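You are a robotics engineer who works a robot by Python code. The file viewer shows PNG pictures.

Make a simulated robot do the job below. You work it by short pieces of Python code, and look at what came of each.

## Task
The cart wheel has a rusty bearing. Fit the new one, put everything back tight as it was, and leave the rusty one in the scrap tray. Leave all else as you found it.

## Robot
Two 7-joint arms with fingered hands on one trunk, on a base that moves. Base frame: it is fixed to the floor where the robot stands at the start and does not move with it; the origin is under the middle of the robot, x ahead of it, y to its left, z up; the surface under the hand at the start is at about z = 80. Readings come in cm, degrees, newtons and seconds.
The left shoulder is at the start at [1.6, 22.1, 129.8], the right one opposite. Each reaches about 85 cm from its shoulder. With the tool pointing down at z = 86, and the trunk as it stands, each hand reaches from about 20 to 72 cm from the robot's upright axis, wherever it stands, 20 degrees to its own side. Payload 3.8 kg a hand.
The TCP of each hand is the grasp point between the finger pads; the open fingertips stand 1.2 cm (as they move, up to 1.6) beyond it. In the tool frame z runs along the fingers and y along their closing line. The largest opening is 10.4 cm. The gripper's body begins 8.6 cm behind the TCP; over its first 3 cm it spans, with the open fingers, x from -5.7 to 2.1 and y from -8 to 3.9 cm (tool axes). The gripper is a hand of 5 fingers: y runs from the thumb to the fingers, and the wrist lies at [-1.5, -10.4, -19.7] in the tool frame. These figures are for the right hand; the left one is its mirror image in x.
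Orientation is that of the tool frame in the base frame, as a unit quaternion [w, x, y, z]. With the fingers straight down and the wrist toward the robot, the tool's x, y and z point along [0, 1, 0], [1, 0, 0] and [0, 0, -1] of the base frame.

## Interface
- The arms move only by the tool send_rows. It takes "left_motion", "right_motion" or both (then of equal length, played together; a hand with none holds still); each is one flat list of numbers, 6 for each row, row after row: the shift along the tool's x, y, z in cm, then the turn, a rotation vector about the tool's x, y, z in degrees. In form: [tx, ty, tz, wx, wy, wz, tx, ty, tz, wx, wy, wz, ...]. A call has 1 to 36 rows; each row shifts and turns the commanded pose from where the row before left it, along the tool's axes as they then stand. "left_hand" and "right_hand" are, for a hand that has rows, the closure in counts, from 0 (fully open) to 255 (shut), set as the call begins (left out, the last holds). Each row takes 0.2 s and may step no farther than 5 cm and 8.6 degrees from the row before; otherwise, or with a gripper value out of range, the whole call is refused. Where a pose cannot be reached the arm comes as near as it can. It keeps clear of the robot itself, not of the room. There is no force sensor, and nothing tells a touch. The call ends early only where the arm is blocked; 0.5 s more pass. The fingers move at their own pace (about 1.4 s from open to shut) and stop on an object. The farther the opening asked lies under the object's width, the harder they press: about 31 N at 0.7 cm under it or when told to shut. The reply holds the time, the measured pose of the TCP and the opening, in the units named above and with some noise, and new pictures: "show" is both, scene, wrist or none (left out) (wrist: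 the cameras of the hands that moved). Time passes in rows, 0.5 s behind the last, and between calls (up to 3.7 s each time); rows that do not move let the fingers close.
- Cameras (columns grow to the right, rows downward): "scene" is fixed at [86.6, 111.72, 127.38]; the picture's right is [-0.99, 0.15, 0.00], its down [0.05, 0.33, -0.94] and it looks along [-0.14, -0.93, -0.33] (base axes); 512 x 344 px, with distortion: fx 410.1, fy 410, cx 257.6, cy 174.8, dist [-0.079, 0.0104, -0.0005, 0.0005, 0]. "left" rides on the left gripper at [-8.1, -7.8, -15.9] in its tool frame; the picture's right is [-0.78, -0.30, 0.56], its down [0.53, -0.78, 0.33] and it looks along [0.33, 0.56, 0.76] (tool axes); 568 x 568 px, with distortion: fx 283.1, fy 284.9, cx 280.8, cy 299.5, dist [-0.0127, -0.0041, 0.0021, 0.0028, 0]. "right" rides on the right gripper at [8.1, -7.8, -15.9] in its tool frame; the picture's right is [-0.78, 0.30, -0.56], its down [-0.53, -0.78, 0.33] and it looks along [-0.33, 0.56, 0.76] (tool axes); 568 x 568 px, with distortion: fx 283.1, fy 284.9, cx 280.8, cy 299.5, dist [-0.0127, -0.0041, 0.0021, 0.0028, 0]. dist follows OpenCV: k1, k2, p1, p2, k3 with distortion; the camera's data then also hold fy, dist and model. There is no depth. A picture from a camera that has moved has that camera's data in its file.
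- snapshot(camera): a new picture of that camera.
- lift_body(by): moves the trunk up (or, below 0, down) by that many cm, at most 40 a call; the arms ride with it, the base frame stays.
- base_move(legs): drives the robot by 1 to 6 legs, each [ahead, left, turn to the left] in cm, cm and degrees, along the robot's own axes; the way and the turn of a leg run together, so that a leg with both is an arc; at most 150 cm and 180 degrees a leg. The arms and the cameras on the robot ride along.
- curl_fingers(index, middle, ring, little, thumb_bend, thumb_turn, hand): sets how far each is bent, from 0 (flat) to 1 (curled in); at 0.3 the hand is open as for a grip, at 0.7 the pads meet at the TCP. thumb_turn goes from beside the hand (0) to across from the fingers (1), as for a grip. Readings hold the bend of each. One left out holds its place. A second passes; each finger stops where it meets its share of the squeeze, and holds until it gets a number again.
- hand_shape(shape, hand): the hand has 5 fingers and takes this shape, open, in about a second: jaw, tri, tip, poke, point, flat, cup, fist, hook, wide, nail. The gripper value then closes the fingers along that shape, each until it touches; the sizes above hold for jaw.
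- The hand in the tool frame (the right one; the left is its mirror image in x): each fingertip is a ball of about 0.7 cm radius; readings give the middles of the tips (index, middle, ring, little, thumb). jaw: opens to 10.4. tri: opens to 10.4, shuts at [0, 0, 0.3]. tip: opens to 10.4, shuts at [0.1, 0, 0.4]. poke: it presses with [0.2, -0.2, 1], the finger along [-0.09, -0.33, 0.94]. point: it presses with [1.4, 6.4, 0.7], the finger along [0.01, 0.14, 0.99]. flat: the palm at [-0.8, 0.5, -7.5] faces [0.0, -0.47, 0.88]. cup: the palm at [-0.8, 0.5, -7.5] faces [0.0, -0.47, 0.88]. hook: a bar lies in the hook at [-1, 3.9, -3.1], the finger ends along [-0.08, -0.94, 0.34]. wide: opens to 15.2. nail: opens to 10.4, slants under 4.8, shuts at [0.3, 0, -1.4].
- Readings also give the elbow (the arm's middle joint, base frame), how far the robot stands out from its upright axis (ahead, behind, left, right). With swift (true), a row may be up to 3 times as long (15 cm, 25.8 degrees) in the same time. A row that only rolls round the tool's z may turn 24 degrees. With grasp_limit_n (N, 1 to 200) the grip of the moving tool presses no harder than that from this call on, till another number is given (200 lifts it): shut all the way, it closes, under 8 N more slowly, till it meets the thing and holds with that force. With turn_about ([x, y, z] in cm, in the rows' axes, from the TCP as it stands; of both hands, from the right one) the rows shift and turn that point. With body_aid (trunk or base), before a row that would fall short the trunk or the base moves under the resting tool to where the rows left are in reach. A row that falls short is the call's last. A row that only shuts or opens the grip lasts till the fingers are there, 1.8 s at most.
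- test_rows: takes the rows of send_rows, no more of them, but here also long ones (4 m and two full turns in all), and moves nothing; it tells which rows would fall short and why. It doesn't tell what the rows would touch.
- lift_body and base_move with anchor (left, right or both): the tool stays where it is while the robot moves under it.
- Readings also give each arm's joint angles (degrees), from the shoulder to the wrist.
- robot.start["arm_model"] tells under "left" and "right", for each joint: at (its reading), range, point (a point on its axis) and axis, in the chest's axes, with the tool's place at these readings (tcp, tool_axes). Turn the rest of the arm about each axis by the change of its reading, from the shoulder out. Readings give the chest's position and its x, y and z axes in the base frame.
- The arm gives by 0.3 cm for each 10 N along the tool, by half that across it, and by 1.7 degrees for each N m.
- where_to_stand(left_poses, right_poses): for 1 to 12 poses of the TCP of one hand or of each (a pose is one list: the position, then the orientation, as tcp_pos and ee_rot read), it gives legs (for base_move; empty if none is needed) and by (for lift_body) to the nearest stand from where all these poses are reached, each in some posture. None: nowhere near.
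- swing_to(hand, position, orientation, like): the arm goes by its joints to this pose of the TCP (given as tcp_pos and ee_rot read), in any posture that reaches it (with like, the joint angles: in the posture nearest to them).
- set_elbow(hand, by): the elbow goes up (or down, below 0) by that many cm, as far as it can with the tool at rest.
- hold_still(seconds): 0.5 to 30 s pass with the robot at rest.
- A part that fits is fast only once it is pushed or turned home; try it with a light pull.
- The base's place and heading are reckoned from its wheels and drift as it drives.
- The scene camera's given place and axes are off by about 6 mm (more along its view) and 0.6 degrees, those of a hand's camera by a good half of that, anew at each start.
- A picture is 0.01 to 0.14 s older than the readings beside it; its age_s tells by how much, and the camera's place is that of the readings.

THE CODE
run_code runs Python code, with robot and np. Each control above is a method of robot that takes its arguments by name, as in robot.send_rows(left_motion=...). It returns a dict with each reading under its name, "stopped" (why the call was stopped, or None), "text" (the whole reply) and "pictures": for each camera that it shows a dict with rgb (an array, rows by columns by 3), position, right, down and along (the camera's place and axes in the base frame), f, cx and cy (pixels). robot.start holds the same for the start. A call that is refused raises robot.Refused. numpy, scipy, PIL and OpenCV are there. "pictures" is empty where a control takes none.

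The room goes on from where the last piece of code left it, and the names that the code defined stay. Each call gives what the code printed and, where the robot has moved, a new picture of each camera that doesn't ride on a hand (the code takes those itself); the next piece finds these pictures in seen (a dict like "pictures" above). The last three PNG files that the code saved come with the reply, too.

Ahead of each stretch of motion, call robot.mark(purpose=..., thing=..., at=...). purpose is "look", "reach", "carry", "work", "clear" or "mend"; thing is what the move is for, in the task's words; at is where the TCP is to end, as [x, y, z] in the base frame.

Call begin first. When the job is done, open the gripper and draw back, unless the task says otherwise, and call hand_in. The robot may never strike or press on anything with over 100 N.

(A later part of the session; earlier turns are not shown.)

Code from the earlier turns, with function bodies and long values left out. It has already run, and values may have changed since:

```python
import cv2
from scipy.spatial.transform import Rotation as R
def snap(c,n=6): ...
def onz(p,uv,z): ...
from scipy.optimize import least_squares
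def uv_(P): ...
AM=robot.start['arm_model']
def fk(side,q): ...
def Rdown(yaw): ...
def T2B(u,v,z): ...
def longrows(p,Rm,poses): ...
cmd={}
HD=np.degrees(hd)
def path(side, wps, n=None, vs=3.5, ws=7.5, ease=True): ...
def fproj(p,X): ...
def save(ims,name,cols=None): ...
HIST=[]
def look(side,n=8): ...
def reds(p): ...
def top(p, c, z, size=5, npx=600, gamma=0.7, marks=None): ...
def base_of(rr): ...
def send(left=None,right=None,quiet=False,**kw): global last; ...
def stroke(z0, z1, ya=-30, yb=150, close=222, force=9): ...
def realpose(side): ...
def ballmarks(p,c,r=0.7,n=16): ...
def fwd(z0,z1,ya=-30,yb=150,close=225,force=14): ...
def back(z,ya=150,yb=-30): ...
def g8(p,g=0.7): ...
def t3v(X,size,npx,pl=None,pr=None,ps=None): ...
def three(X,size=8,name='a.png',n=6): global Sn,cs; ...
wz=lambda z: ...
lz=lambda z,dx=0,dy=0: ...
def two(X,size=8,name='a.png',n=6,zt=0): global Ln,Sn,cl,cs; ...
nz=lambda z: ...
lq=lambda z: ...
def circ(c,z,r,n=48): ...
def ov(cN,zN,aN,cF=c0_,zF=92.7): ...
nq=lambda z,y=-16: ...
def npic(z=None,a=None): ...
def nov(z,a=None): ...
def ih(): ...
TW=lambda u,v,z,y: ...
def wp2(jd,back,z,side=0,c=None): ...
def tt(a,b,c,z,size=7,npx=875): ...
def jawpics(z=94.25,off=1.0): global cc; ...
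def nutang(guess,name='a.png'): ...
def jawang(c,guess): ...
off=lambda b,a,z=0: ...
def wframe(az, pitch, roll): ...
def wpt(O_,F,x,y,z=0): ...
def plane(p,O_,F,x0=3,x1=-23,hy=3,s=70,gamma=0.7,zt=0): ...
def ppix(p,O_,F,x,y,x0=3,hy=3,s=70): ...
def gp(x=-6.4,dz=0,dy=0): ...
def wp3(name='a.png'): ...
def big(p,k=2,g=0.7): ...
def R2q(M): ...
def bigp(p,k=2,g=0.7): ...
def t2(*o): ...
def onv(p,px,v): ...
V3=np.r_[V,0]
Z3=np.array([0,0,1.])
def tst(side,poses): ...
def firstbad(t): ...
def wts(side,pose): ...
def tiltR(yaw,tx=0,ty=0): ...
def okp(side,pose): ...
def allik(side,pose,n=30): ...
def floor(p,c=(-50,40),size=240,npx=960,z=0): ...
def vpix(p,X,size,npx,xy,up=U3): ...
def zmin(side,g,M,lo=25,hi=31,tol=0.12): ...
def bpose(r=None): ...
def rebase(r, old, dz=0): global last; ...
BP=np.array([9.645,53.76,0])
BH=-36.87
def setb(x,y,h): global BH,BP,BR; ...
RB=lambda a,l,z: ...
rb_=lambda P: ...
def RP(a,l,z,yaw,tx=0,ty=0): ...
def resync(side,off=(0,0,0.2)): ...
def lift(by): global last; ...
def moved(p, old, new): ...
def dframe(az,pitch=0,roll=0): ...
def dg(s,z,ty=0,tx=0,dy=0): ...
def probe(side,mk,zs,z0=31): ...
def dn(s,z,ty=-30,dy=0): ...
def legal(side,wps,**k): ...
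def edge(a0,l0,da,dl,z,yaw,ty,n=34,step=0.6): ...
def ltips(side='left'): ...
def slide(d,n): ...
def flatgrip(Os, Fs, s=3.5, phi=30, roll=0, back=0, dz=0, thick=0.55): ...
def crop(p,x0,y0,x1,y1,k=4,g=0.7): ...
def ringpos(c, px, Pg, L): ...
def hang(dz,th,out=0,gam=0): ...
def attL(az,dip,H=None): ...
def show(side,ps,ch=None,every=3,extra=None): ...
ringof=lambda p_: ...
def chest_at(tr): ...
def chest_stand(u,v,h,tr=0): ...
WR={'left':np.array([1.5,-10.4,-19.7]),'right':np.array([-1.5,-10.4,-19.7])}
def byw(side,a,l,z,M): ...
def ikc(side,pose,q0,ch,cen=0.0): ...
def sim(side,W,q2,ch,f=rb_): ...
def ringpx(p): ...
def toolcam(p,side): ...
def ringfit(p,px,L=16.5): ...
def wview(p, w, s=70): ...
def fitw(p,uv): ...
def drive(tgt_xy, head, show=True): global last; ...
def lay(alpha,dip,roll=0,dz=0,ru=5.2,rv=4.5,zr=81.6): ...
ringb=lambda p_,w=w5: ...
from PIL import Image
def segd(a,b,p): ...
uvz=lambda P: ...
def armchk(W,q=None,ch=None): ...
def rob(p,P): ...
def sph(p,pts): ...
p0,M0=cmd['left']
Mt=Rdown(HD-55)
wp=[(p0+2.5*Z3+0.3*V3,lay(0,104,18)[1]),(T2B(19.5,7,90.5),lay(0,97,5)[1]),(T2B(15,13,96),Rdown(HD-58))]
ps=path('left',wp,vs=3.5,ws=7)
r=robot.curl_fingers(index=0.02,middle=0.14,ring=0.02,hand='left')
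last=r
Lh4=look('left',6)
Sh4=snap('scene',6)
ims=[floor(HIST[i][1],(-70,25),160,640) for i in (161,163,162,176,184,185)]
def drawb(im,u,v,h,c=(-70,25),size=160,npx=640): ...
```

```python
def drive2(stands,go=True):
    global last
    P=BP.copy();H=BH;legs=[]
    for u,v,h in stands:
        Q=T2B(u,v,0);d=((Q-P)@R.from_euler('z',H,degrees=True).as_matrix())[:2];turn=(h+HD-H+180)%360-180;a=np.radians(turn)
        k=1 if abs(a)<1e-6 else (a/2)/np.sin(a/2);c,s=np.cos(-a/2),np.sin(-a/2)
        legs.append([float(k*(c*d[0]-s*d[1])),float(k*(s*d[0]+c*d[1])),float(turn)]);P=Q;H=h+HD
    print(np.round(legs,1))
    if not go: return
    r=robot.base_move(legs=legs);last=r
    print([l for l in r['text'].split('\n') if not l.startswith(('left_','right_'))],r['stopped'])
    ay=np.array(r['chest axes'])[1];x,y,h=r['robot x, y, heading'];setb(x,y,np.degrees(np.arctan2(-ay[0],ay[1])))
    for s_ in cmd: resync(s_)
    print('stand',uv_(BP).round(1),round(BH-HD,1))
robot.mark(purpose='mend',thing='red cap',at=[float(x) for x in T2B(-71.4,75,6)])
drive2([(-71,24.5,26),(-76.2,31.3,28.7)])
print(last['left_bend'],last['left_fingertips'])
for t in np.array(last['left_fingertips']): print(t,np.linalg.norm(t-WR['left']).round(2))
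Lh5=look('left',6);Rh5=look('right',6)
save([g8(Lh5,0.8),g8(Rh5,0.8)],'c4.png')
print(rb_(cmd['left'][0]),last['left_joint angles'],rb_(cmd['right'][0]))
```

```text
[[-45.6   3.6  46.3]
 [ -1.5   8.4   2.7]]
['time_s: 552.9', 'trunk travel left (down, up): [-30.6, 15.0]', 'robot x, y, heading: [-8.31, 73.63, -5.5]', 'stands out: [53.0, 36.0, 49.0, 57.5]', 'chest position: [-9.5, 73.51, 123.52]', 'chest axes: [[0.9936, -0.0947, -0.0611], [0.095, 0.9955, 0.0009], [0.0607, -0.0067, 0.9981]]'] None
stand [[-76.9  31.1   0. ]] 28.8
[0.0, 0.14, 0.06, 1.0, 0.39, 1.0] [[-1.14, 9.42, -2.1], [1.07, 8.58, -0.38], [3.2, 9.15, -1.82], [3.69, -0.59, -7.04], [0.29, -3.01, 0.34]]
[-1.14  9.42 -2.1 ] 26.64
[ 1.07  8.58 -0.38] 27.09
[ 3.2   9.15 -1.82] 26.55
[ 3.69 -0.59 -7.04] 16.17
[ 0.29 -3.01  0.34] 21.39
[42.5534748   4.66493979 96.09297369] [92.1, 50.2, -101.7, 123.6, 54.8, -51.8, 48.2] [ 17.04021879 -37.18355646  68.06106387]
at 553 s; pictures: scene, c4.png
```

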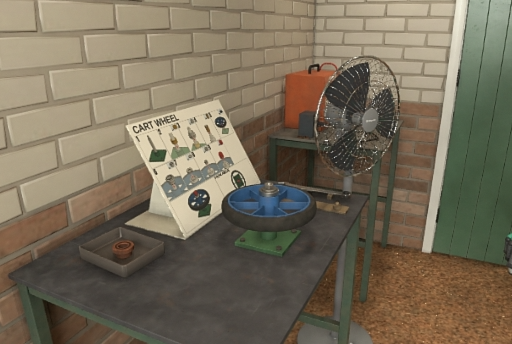

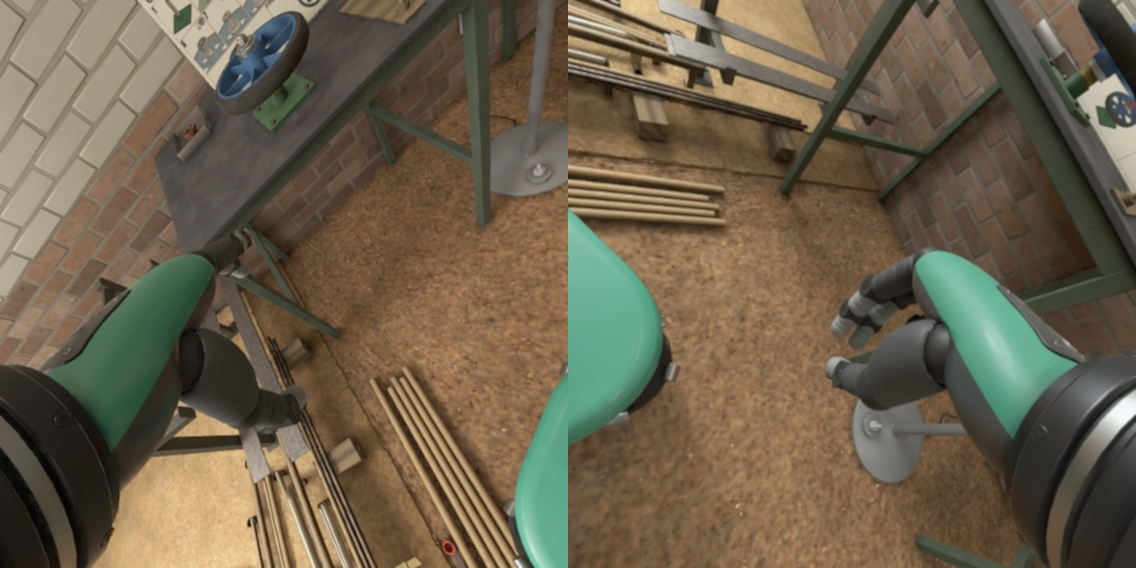

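```python
save([crop(Lh5,420,480,568,568,8)],'c4.png')
def redc(p,x,y,rad=14):
    im=p['rgbf'];x0,y0=int(x)-rad,int(y)-rad;s=im[y0:y0+2*rad+1,x0:x0+2*rad+1]
    k=s[...,0]/(s[...,1]+s[...,2]+8);m=k>1.25
    yy,xx=np.nonzero(m);return np.array([xx.mean()+x0,yy.mean()+y0]),m.sum()
c,n_=redc(Lh5,450,548);print(c,n_,uv_(onz(Lh5,c,2.0)),uv_(Lh5['position']))
ch=chest_stand(*uv_(BP)[0,:2],BH-HD,36.3)
SH=ch[0]+ch[1]@np.array(AM['left']['point'][1]);print(uv_(SH))
# longest shoulder-wrist distance against the elbow angle
q=np.array(AM['left']['at'],float)
for e in (2,4,8,12,16,20,25,30,40):
    q[3]=e;pts=np.array(fk('left',q)[2]);print(e,np.linalg.norm(pts[5]-pts[1]).round(2),end=' | ')
print(WR)
```

```text
[448.47674419 547.37209302] 86 [[-70.17632497  79.38738927   2.        ]] [[-50.84849466  48.94954839 112.12004454]]
[[-74.34991595  57.73873788  87.35801083]]
2 62.09 | 4 62.17 | 8 62.26 | 12 62.28 | 16 62.22 | 20 62.09 | 25 61.82 | 30 61.43 | 40 60.3 | {'left': array([  1.5, -10.4, -19.7]), 'right': array([ -1.5, -10.4, -19.7])}
at 553 s; pictures: c4.png
```

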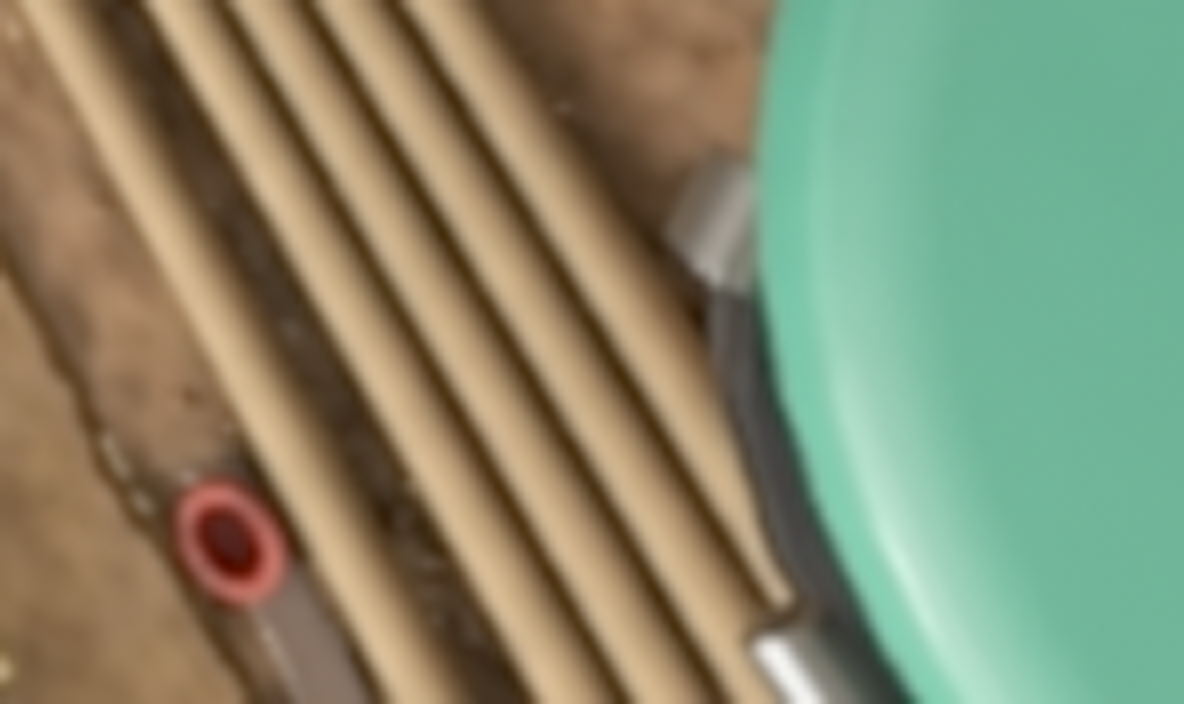

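```python
TM=np.array([1.07,8.58,-0.38])
def MG(tau=13,az=84): return Rdown(az+HD)@R.from_euler('x',44.5-tau,degrees=True).as_matrix()
def tipat(u,v,z,M): return (T2B(u,v,z)-M@TM,M)
chL=chest_stand(*uv_(BP)[0,:2],BH-HD,36.3)
for q0 in ([35,12,0,20,0,0,0],[35,12,-30,25,-30,0,0],[35,12,30,25,-90,0,0],[35,12,-60,25,0,0,0],[35,12,30,25,30,0,0]):
    out=[]
    q=np.array(q0,float)
    for z in (1.2,12):
        q,pts,e=ikc('left',tipat(-70.3,79.3,z,MG()),q,chL);out.append((q.round(0),round(e,2),rb_(pts[3]).round(0)))
    q,pts,e=ikc('left',tipat(-70.3,79.3,46,MG()),q,base_of(last));out.append((q.round(0),round(e,2),rb_(pts[3]).round(0)))
    print(*out,sep='\n');print()
PH=tipat(-70.3,79.3,46,MG());print(rb_(PH[0]))
wp=[RP(41,20,86,-5,tx=4),RP(34,31,68,33,tx=18),PH]
ps=path('left',wp,vs=4.2,ws=7.5);print(len(ps),robot.test_rows(left_motion=longrows(cmd['left'][0],cmd['left'][1],ps))['text'])
show('left',ps)
```

```text
(array([ 27.,   7.,  19.,  25.,  13., -21.,  25.]), np.float64(0.0), array([16., 27., 58.]))
(array([  2.,  -1.,  22.,  80.,   8., -48.,  31.]), np.float64(0.0), array([ 4., 23., 60.]))
(array([ -2.,   2.,  22.,  59.,   1., -49.,  33.]), np.float64(0.0), array([ 3., 24., 94.]))

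(array([ 26.,  10.,   8.,  25.,  18., -20.,  31.]), np.float64(0.0), array([16., 27., 59.]))
(array([ -0.,   6.,  14.,  80.,  11., -47.,  39.]), np.float64(0.0), array([ 3., 26., 61.]))
(array([ -4.,   7.,  13.,  59.,   6., -49.,  40.]), np.float64(0.0), array([ 2., 26., 94.]))

(array([ 34.,  -1.,  65.,  25.,  -8., -21.,  -3.]), np.float64(0.0), array([18., 24., 58.]))
(array([ 17., -21.,  53.,  80.,  -2., -50.,   1.]), np.float64(0.0), array([10., 14., 60.]))
(array([ 10., -13.,  55.,  59., -17., -47.,  11.]), np.float64(0.0), array([ 8., 18., 95.]))

(array([ 27.,  16., -20.,  25.,  30., -18.,  48.]), np.float64(0.0), array([16., 29., 59.]))
(array([ -1.,  26.,  -8.,  80.,  17., -43.,  64.]), np.float64(0.0), array([ 4., 34., 63.]))
(array([ -4.,  22., -13.,  59.,  20., -46.,  58.]), np.float64(0.0), array([ 2., 32., 96.]))

(array([ 28.,   5.,  30.,  25.,   8., -21.,  18.]), np.float64(0.0), array([16., 26., 58.]))
(array([  5.,  -7.,  29.,  80.,   5., -49.,  23.]), np.float64(0.0), array([ 5., 20., 60.]))
(array([ -0.,  -3.,  30.,  59.,  -4., -49.,  27.]), np.float64(0.0), array([ 4., 22., 94.]))

[25.63077301 32.25330162 50.15903442]
16 every row is in reach
left fingertips at the last pose, as now bent (base frame): [[27.3, 109.8, 47.2], [24.5, 109.9, 46.1], [23.7, 112.2, 47.0], [19.8, 108.2, 56.6], [18.5, 101.6, 51.6]]
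0 [  91.   53. -103.  125.   52.  -52.   51.] 0.0 wrist [ 35.  14. 115.] elbow [ 23.  43. 122.] 
3 [  83.   66. -106.  127.   38.  -54.   67.] 0.0 wrist [ 33.  20. 109.] elbow [ 17.  47. 120.] 
6 [  74.   69. -109.  119.   31.  -53.   84.] 0.0 wrist [ 32.  26. 101.] elbow [ 15.  48. 118.] 
9 [  63.   66. -112.  105.   30.  -49.  102.] 0.0 wrist [30. 30. 92.] elbow [ 15.  47. 115.] 
12 [  50.   55. -112.   84.   36.  -36.  114.] 0.0 wrist [28. 33. 81.] elbow [ 16.  44. 110.] 
15 [  39.   42. -112.   59.   52.  -22.  111.] 0.0 wrist [25. 34. 72.] elbow [ 15.  39. 103.]
at 553 s; pictures: scene
```

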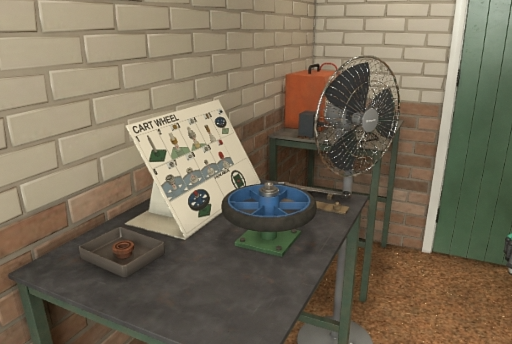

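```python
qH,pts,e=ikc('left',PH,np.array([-4,18,-5,59,15,-47,50.]),base_of(last));print(qH.round(0),e)
q0=np.array(last['left_joint angles']);c,A=base_of(last)
for t in np.linspace(0,1,7):
    q=q0+(qH-q0)*t;p,Rm,pts=fk('left',q);pts=np.array(pts)@A.T+c;P=A@p+c
    print(round(t,2),'tcp',rb_(P).round(0),uvz(P).round(0),'elbow',rb_(pts[3]).round(0),uvz(pts[3]).round(0))
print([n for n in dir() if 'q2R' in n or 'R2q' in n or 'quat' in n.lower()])
```

```text
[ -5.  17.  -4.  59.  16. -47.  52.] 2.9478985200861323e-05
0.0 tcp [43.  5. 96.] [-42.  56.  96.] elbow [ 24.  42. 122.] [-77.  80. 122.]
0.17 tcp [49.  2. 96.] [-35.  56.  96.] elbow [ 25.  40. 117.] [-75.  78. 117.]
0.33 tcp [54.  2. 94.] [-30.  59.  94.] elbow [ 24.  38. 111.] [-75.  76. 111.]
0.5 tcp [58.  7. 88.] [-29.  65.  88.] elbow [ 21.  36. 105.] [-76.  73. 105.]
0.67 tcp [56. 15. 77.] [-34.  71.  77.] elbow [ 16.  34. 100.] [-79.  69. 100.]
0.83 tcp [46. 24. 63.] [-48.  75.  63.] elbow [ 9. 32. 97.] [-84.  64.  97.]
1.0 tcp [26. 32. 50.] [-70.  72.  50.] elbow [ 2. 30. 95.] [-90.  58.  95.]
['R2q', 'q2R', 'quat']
at 553 s; pictures: none, as the robot has not moved
```

```python
robot.mark(purpose='mend',thing='red cap',at=[float(x) for x in tipat(-70.3,79.3,13,MG())[0]])
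send(left=ps)
print(rb_(last['left_elbow']).round(0))
Li0=look('left',6)
print(reds(Li0))
for c,n_ in reds(Li0): print(uv_(onz(Li0,c,2.2)))
Image.fromarray(g8(Li0,0.8)).resize((1136,1136),Image.LANCZOS).save('Li0.png')
```

```text
left t 556.8 cmd [ 20.27 103.3   50.16] yaw 84.0 w 11.33 q [39.0, 42.0, -111.7, 59.0, 51.8, -22.8, 110.8] stop None
   read [0.39 0.04 0.07] [ 0.03 -0.12 -0.17] fk [ 0.37 -0.16  0.1 ] [-0.03 -0.29 -0.03] cam [ 0.34 -0.18  0.1 ] [-0.08 -0.33 -0.09] chest [-9.6, 73.64, 123.46]
   tips [[-1.14, 9.55, -2.37], [1.07, 8.58, -0.38], [3.35, 9.57, -2.07], [3.69, -0.59, -7.04], [-0.02, -2.91, 0.37]]
[ 16.  40. 104.]
[(array([326.8, 268.8]), np.int32(199)), (array([404.3, 468.3]), np.int32(423))]
[[-70.6677405   78.79926338   2.2       ]]
[[-86.1779896   32.30994691   2.2       ]]
at 557 s; pictures: scene, Li0.png
```

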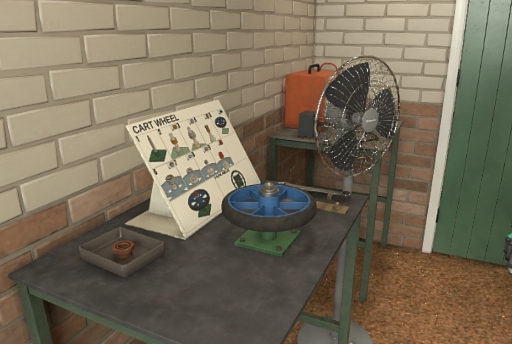

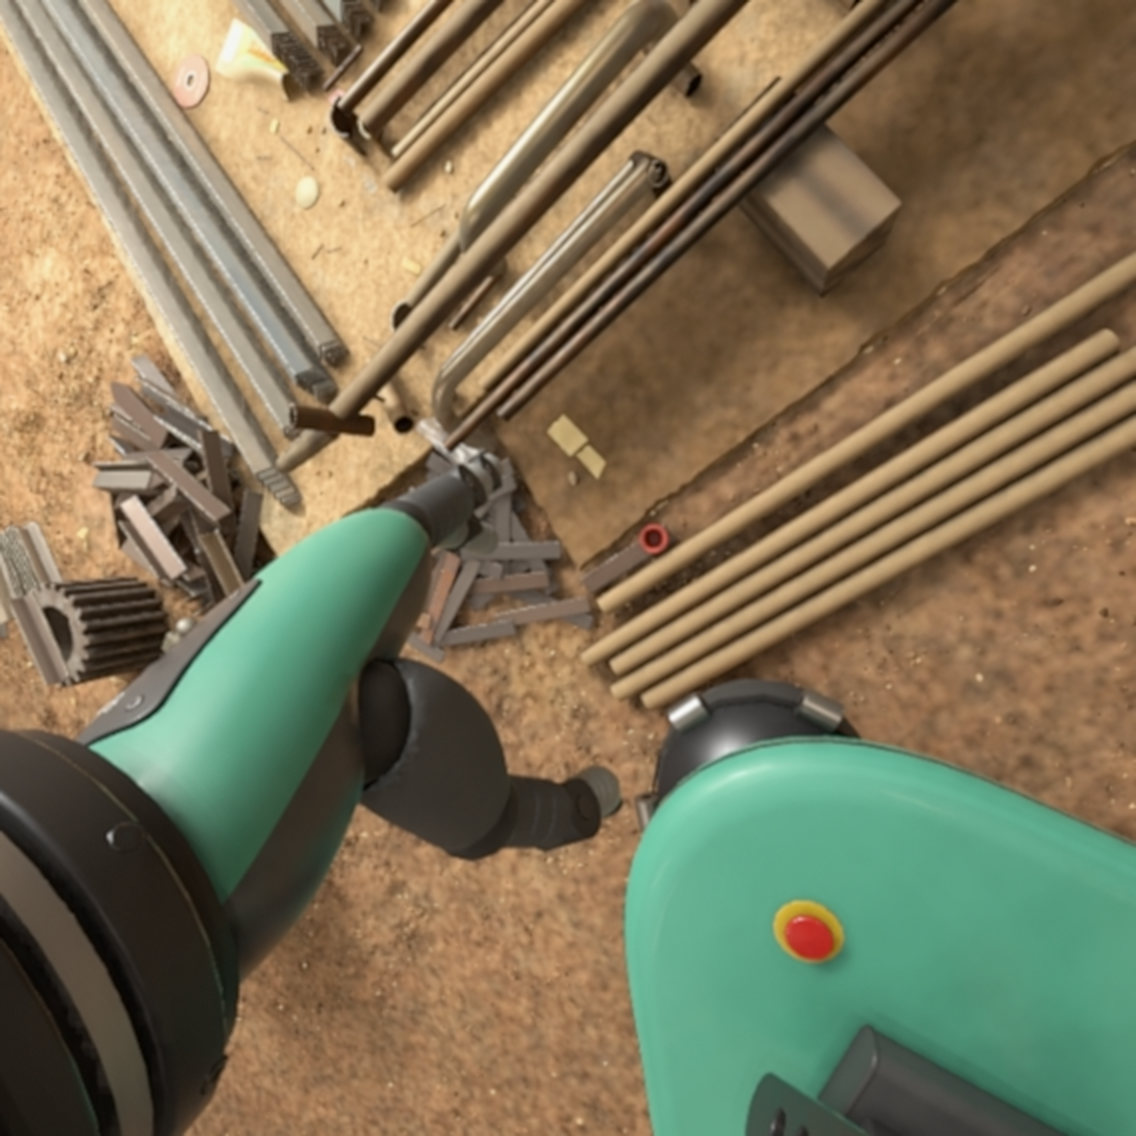

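```python
lift(-30.6)
print(uv_(ltips()).round(1))
c,A=base_of(last);print('shoulder',uv_(c+A@np.array(AM['left']['point'][1])).round(2))
Li1=look('left',8)
print(reds(Li1))
for c,n_ in reds(Li1): print(uv_(onz(Li1,c,2.2)))
Image.fromarray(g8(Li1,0.8)).resize((1136,1136),Image.LANCZOS).save('Li1.png')
```

```text
['time_s: 561.2', 'trunk travel left (down, up): [0.0, 45.6]', 'robot x, y, heading: [-8.32, 73.62, -5.6]', 'stands out: [38.3, 36.0, 53.0, 57.9]', 'chest position: [3.55, 72.45, 88.85]', 'chest axes: [[0.8547, -0.0816, -0.5126], [0.095, 0.9955, 0.0], [0.5103, -0.0487, 0.8586]]'] None
left [ -0.2   0.  -30.7] [25.8 32.3 19.5] [10.4, 56.9, -45.4, 91.2, 21.3, -38.3, 103.5] elbow [11. 45. 70.]
right [ -0.1   0.  -30.9] [ 17.  -37.2  37.5] [-12.0, 98.1, -64.3, 120.4, -80.9, -54.5, 146.0] elbow [ 18. -52.  87.]
[[-67.7  81.1  16.8]
 [-70.1  79.4  15.6]
 [-72.2  81.4  16.5]
 [-73.3  75.4  26. ]
 [-70.1  69.1  21. ]]
shoulder [[-74.1   57.82  86.84]]
[(array([289.4, 272.1]), np.int32(499))]
[[-70.50268894  78.70196288   2.2       ]]
at 561 s; pictures: scene, Li1.png
```

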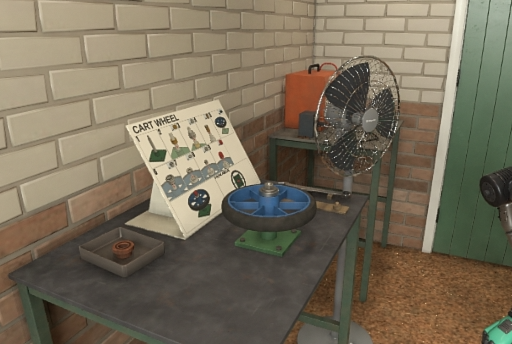

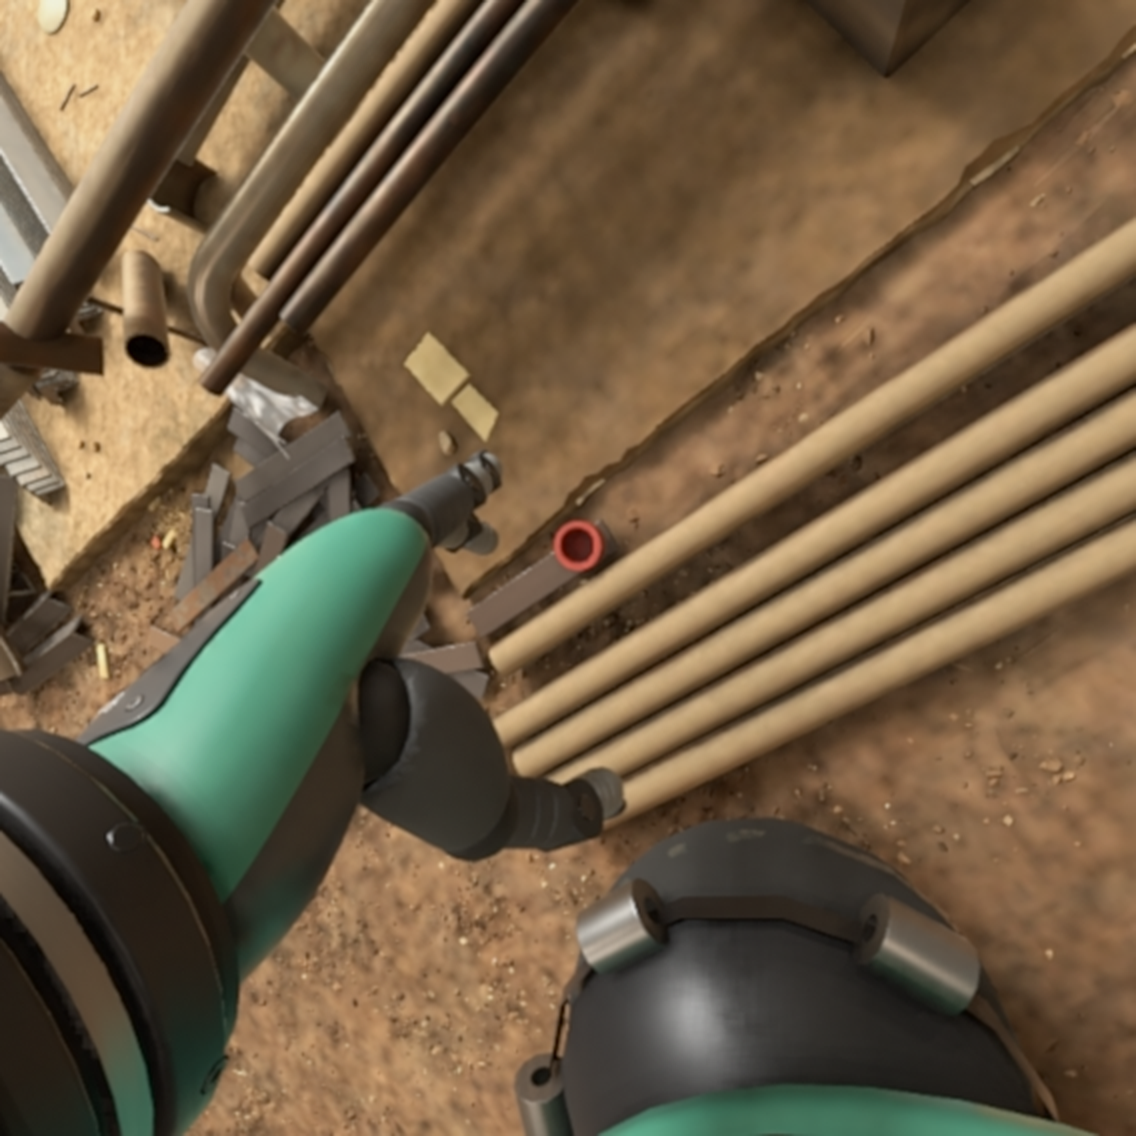

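```python
save([top(Li1,T2B(-70.5,78.7,0),2.5,10,700),crop(Li1,255,237,325,307,10)],'c5.png')
def rimfit(p,c,z,rs=(0.7,1.9),show=False):
    # radial profiles of redness round c (base frame) on the plane z
    out=[]
    for a in np.radians(np.arange(0,360,15)):
        r_=np.arange(0,2.4,0.02);P=np.array(c)[None]*[1,1,0]+np.outer(r_,[np.cos(a),np.sin(a),0])+[0,0,z]
        uv=fproj(p,P).astype(np.float32);v=cv2.remap(p['rgbf'].astype(np.float32),uv[None,:,0],uv[None,:,1],cv2.INTER_CUBIC)[0]
        s=v[:,0]-v[:,1];k=np.argmax(s);g=np.gradient(s)
        i0=np.argmax(g[:k+1]) if k>2 else 0;i1=k+np.argmin(g[k:])
        out.append((P[i0],P[i1],P[k]))
    res=[]
    for j in range(3):
        X=np.array([o[j][:2] for o in out]);f=least_squares(lambda t:np.hypot(*(X-t[:2]).T)-t[2],np.r_[np.array(c)[:2],1.2],loss='soft_l1',f_scale=0.03)
        res.append(np.r_[uvz(np.r_[f.x[:2],z])[:2],f.x[2],np.std(f.fun)])
    return np.array(res).round(3)
print(rimfit(Li1,T2B(-70.5,78.7,0),2.5));print(rimfit(Li0,T2B(-70.65,78.8,0),2.5));print(uv_(Li1['position']),uv_(Li0['position']))
print(last['left_fingertips'],last['left_bend'])
```

```text
[[-7.0552e+01  7.8746e+01  1.0530e+00  4.9000e-02]
 [-7.0562e+01  7.8732e+01  1.6110e+00  3.4000e-02]
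 [-7.0581e+01  7.8738e+01  1.3260e+00  1.9000e-02]]
[[-7.0742e+01  7.8853e+01  9.1500e-01  7.2000e-02]
 [-7.0730e+01  7.8875e+01  1.6820e+00  7.1000e-02]
 [-7.0721e+01  7.8868e+01  1.2810e+00  1.5000e-02]]
[[-61.72169701  72.69357549  37.31270493]] [[-61.57277851  72.55704506  67.85866883]]
[[-1.14, 9.55, -2.37], [1.07, 8.58, -0.38], [3.35, 9.57, -2.07], [3.69, -0.59, -7.04], [-0.13, -3.04, 0.33]] [0.0, 0.14, 0.02, 1.0, 0.41, 1.0]
at 561 s; pictures: c5.png
```

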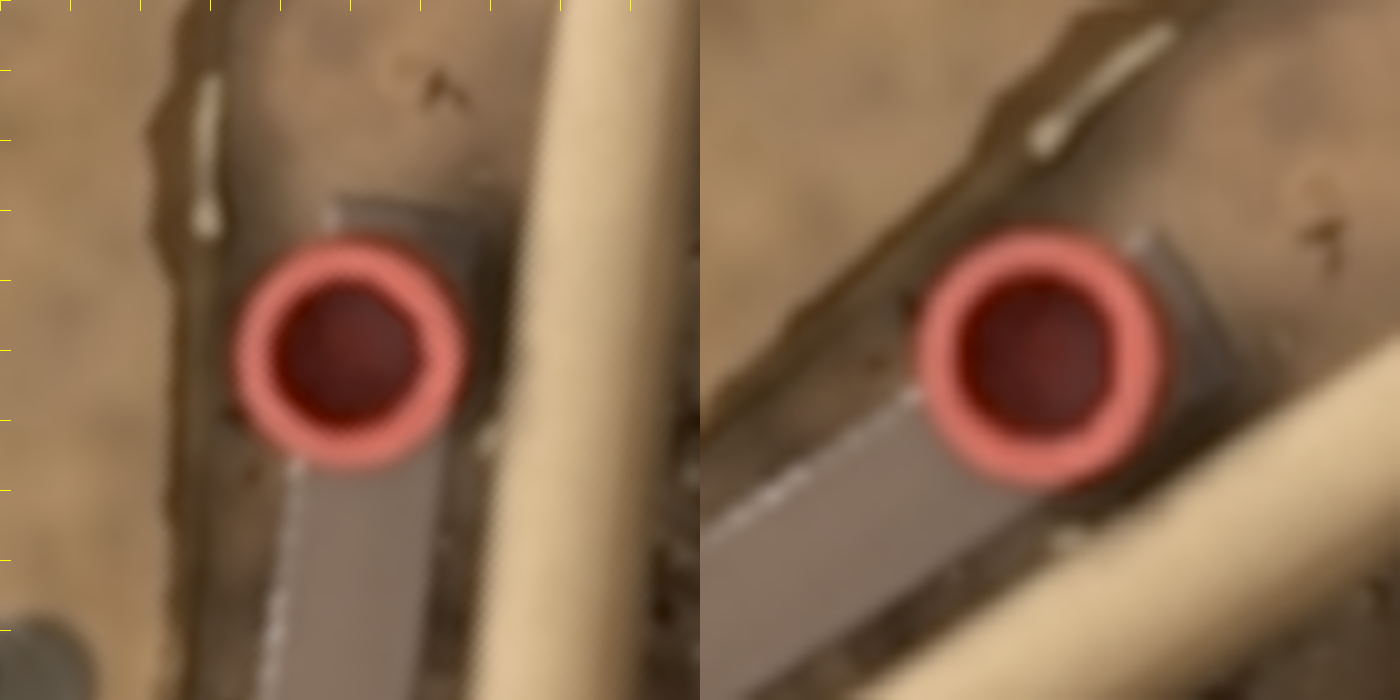

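```python
CU,CV=-70.57,78.74
ps=path('left',[tipat(CU-0.1,CV,9,MG(12)),tipat(CU-0.1,CV,5.0,MG(12))],vs=2.5)
print(len(ps),tst('left',ps),'|',tst('left',ps+[tipat(CU,CV,z,MG(12)) for z in (4,3,2,1.2,0.7)]))
robot.mark(purpose='mend',thing='red cap',at=[float(x) for x in tipat(CU,CV,1.3,MG(12))[0]])
send(left=ps)
Li2=look('left',10)
def tipsin(p,side='left'):
    c=toolcam(p,side);return fproj(c,np.array(p['read'][side+'_fingertips']))
def mk(p,x0,y0,x1,y1,k,pts,g=0.7):
    o=crop(p,x0,y0,x1,y1,k,g).copy()
    for q in pts: cv2.circle(o,(int((q[0]-x0+0.5)*k),int((q[1]-y0+0.5)*k)),3,(0,255,0),-1)
    return o
print(uv_(ltips()).round(2));f=rimfit(Li2,T2B(CU,CV,0),2.5);print(f,uv_(Li2['position']))
print(rimfit(Li2,T2B(CU,CV,0),2.0)[2],rimfit(Li1,T2B(CU,CV,0),2.0)[2],rimfit(Li2,T2B(CU,CV,0),3.0)[2],rimfit(Li1,T2B(CU,CV,0),3.0)[2])
save([mk(Li2,205,215,305,315,10,tipsin(Li2)[:3])],'c6.png')
```

```text
6 every row is in reach | every row is in reach
left t 563.0 cmd [ 19.7  103.1    9.29] yaw 84.0 w 11.41 q [21.4, 37.4, -50.5, 57.3, 24.8, -25.7, 90.7] stop None
   read [-0.17 -0.09  0.26] [0.14 0.08 0.18] fk [-0.    0.13  0.15] [0.35 0.01 0.14] cam [-0.07 -0.08  0.32] [ 0.27 -0.01  0.2 ] chest [3.55, 72.45, 88.84]
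   tips [[-1.14, 9.55, -2.37], [1.07, 8.58, -0.38], [3.35, 9.57, -2.07], [3.69, -0.59, -7.04], [-0.13, -3.04, 0.33]]
[[-68.35  80.33   6.47]
 [-70.74  78.68   5.31]
 [-72.83  80.64   6.22]
 [-73.75  74.77  15.85]
 [-70.57  68.4   10.92]]
[[-70.591  78.748   1.125   0.37 ]
 [-70.537  78.693   1.557   0.245]
 [-70.541  78.707   1.333   0.429]] [[-62.13315159  72.25186736  27.0327496 ]]
[-70.739  78.864   1.367   0.385] [-7.0704e+01  7.8827e+01  1.3440e+00  1.9000e-02] [-70.348  78.57    1.294   0.42 ] [-7.0445e+01  7.8653e+01  1.3060e+00  2.1000e-02]
at 563 s; pictures: scene, c6.png
```

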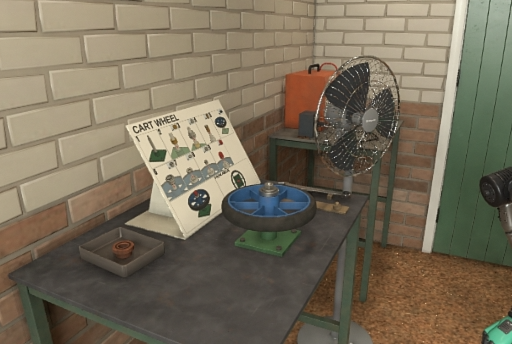

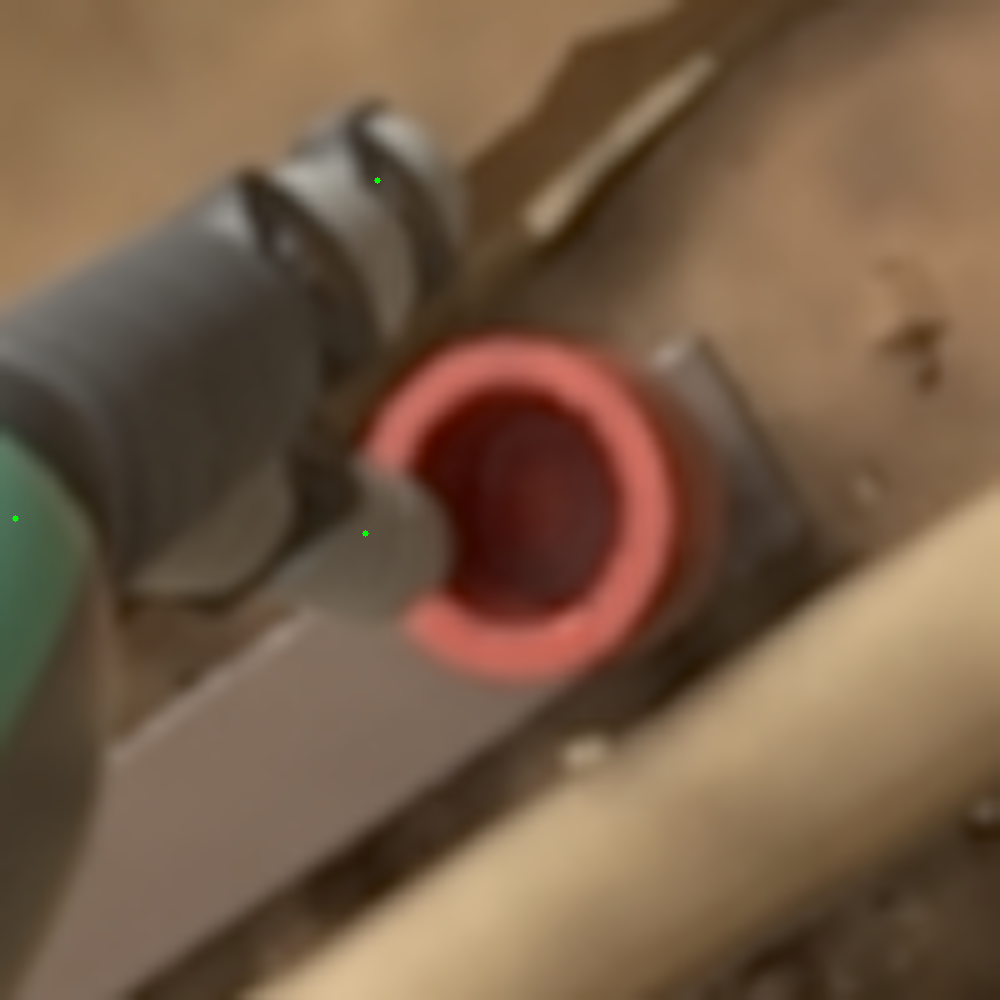

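```python
gu,gv=CU+0.03,CV+0.1
ps=path('left',[tipat(gu,gv,3.6,MG(12)),tipat(gu,gv,2.1,MG(12))],n=4)
send(left=ps)
Li3=look('left',10)
print(uv_(ltips()).round(2));f=rimfit(Li3,T2B(CU,CV,0),2.4);print(f,uv_(Li3['position']))
save([mk(Li3,200,215,300,315,10,tipsin(Li3)[:3]),top(Li3,T2B(-70.6,78.76,0),2.4,8,1000,marks=np.array([T2B(-70.6,78.76,2.4),ltips()[1]]))],'c7.png')
```

```text
left t 564.2 cmd [ 19.86 103.11   6.39] yaw 84.0 w 11.41 q [27.9, 29.5, -54.3, 40.1, 32.7, -18.7, 81.9] stop None
   read [ 0.14 -0.    0.11] [ 0.33 -0.03  0.05] fk [ 0.09  0.06 -0.03] [0.27 0.02 0.09] cam [-0.03 -0.16  0.08] [ 0.17 -0.03  0.12] chest [3.56, 72.45, 88.84]
   tips [[-1.14, 9.55, -2.37], [1.07, 8.58, -0.38], [3.35, 9.57, -2.07], [3.69, -0.59, -7.04], [-0.13, -3.04, 0.33]]
[[-68.1   80.43   3.35]
 [-70.49  78.78   2.19]
 [-72.58  80.74   3.09]
 [-73.51  74.88  12.73]
 [-70.33  68.51   7.8 ]]
[[-70.562  78.548   1.014   0.331]
 [-70.564  78.599   1.477   0.386]
 [-70.57   78.598   1.263   0.408]] [[-61.90857837  72.38362542  23.993819  ]]
at 564 s; pictures: scene, c7.png
```

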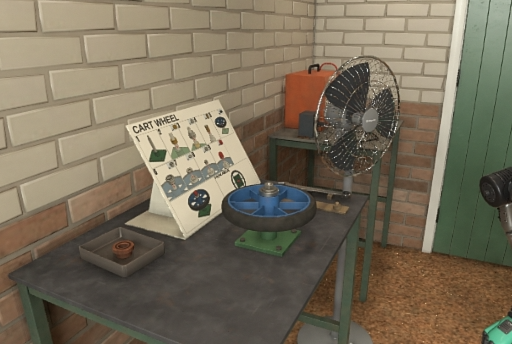

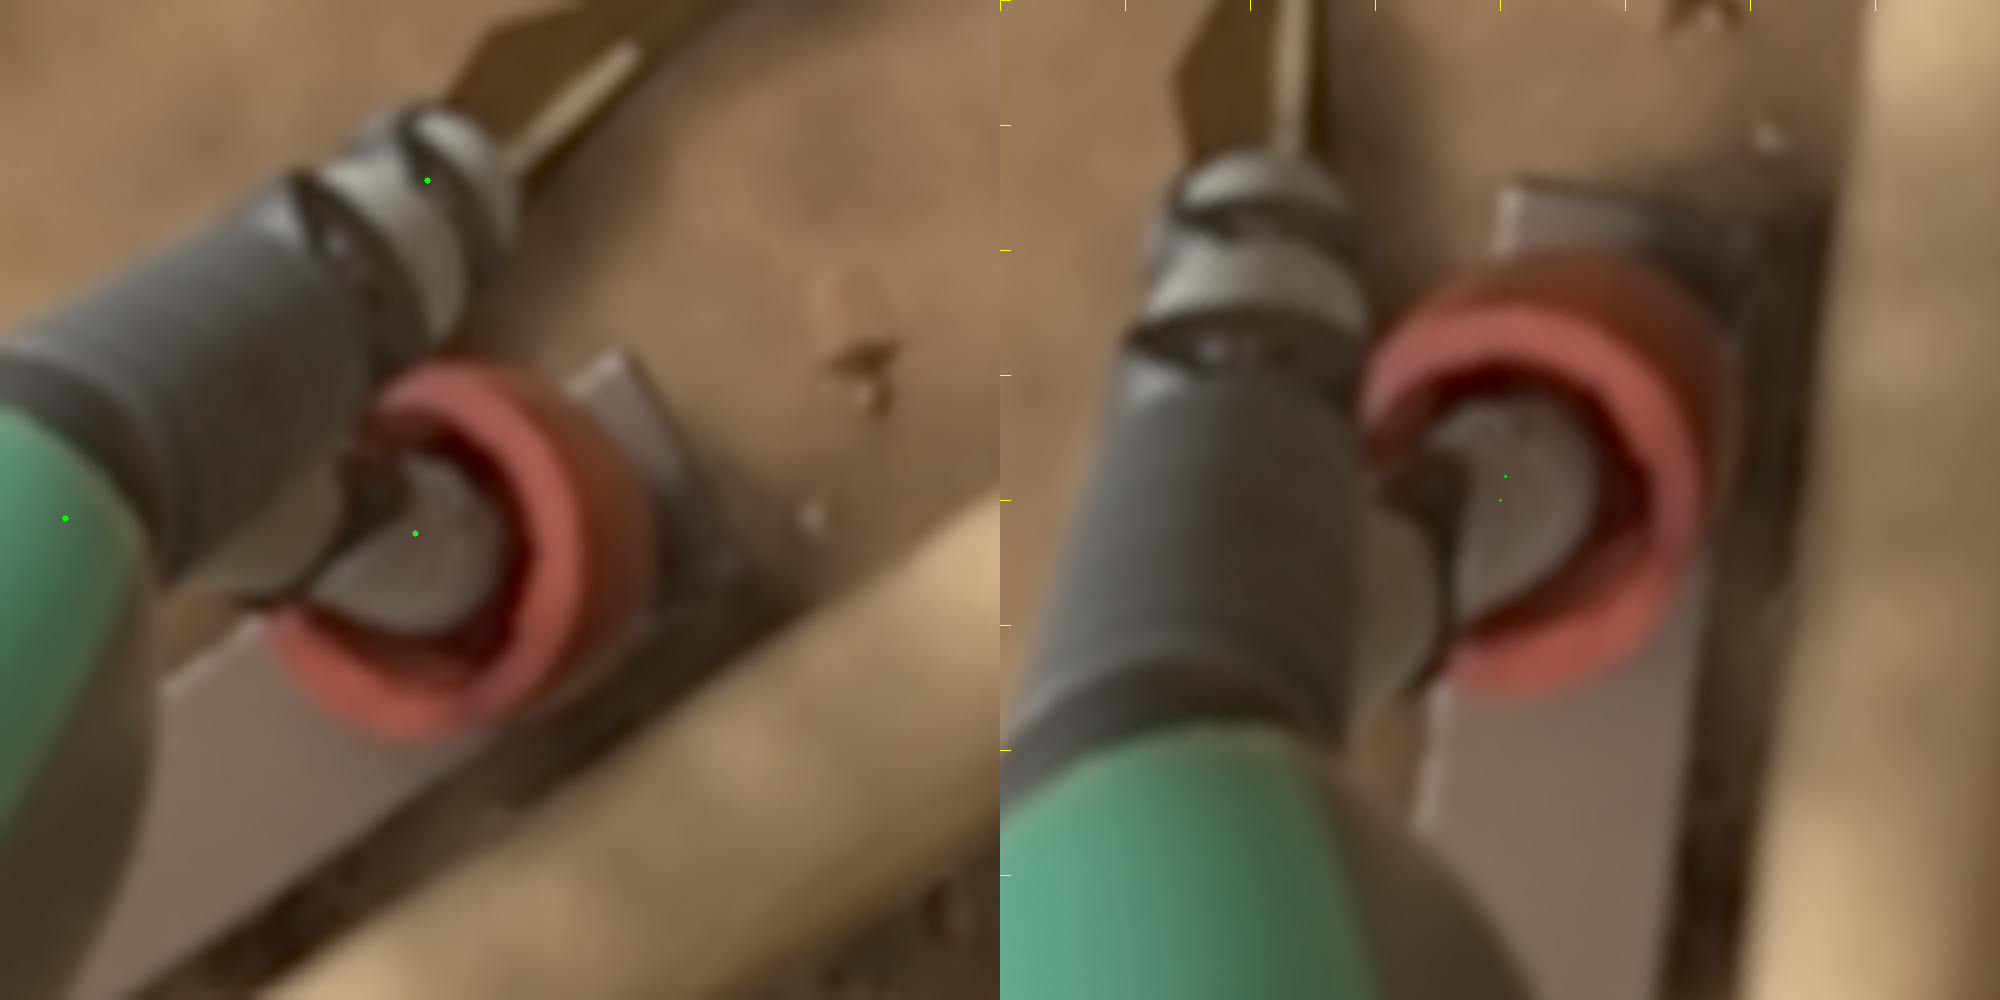

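```python
gu=CU-0.03
ps=path('left',[tipat(gu,gv-0.03,1.15,MG(12))],n=3)
send(left=ps,grasp_limit_n=12)
Li4=look('left',10)
print(uv_(ltips()).round(2),last['left_bend'])
save([mk(Li4,200,215,300,315,10,tipsin(Li4)[:3]),top(Li4,T2B(-70.6,78.76,0),2.4,8,1000,marks=np.array([T2B(-70.6,78.76,2.4),ltips()[1]]))],'c8.png')
```

```text
left t 565.2 cmd [ 19.79 103.12   5.44] yaw 84.0 w 11.56 q [30.0, 25.1, -52.9, 31.5, 29.7, -15.5, 85.3] stop None
   read [1.   0.69 0.07] [ 2.22 -1.79  3.77] fk [0.86 0.75 0.26] [ 2.24 -1.87  3.8 ] cam [ 0.8   0.39 -0.12] [ 2.03 -2.04  4.95] chest [3.21, 72.23, 89.13]
   tips [[-1.05, 9.43, -2.26], [0.88, 7.76, -0.11], [3.35, 9.57, -2.07], [3.69, -0.59, -7.04], [-0.91, -3.29, 0.31]]
[[-68.63  81.49   2.71]
 [-70.59  79.01   1.65]
 [-73.02  81.59   2.44]
 [-73.54  75.23  11.78]
 [-69.01  69.17   6.76]] [0.0, 0.19, 0.02, 1.0, 0.39, 1.0]
at 566 s; pictures: scene, c8.png
```

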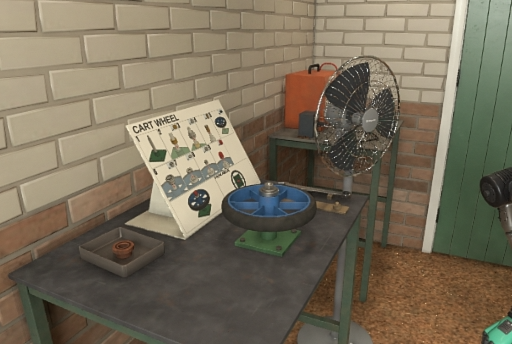

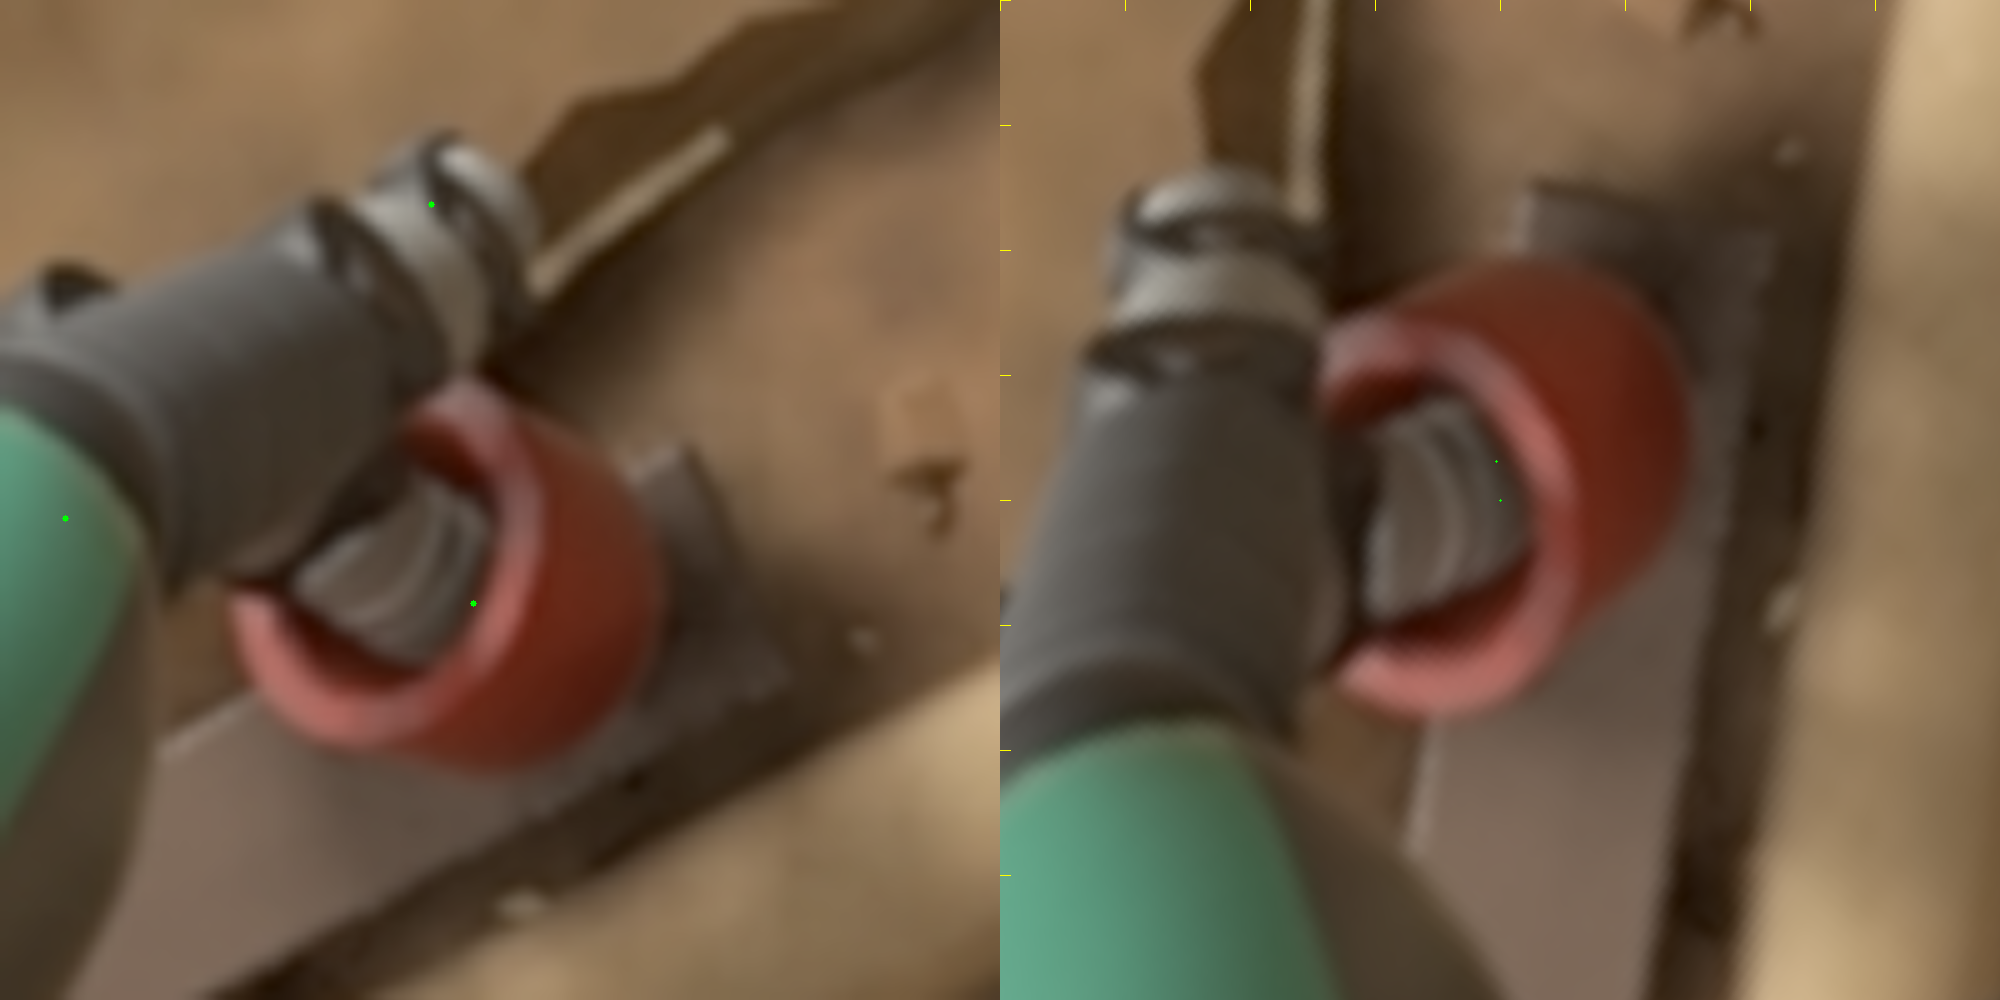

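```python
ps=path('left',[tipat(gu,gv-0.03,1.75,MG(12))],n=2)
send(left=ps)
Li5=look('left',10)
print(uv_(ltips()).round(2),last['left_bend'])
save([mk(Li5,200,215,300,315,10,tipsin(Li5)[:3]),top(Li5,T2B(-70.6,78.76,0),2.4,8,1000,marks=np.array([T2B(-70.6,78.76,2.4),ltips()[1]]))],'c9.png')
Image.fromarray(g8(Li4,0.8)).resize((1136,1136),Image.LANCZOS).save('Li4.png')
```

```text
left t 566.8 cmd [ 19.79 103.12   6.04] yaw 84.0 w 12.65 q [28.3, 28.8, -54.3, 38.6, 33.2, -18.2, 81.1] stop None
   read [0.16 0.02 0.22] [ 0.33 -0.11  0.22] fk [0.06 0.19 0.2 ] [0.46 0.02 0.13] cam [ 0.08 -0.    0.2 ] [ 0.42 -0.13  0.1 ] chest [3.48, 72.48, 88.93]
   tips [[-1.13, 9.2, -1.82], [1.12, 7.9, -0.28], [3.35, 9.57, -2.07], [3.69, -0.59, -7.04], [-0.42, -4.84, 0.33]]
[[-68.24  79.98   2.89]
 [-70.68  78.3    2.28]
 [-72.65  80.88   2.92]
 [-73.58  74.98  12.53]
 [-70.27  67.08   8.53]] [0.03, 0.18, 0.02, 1.0, 0.11, 1.0]
at 567 s; pictures: scene, c9.png, Li4.png
```

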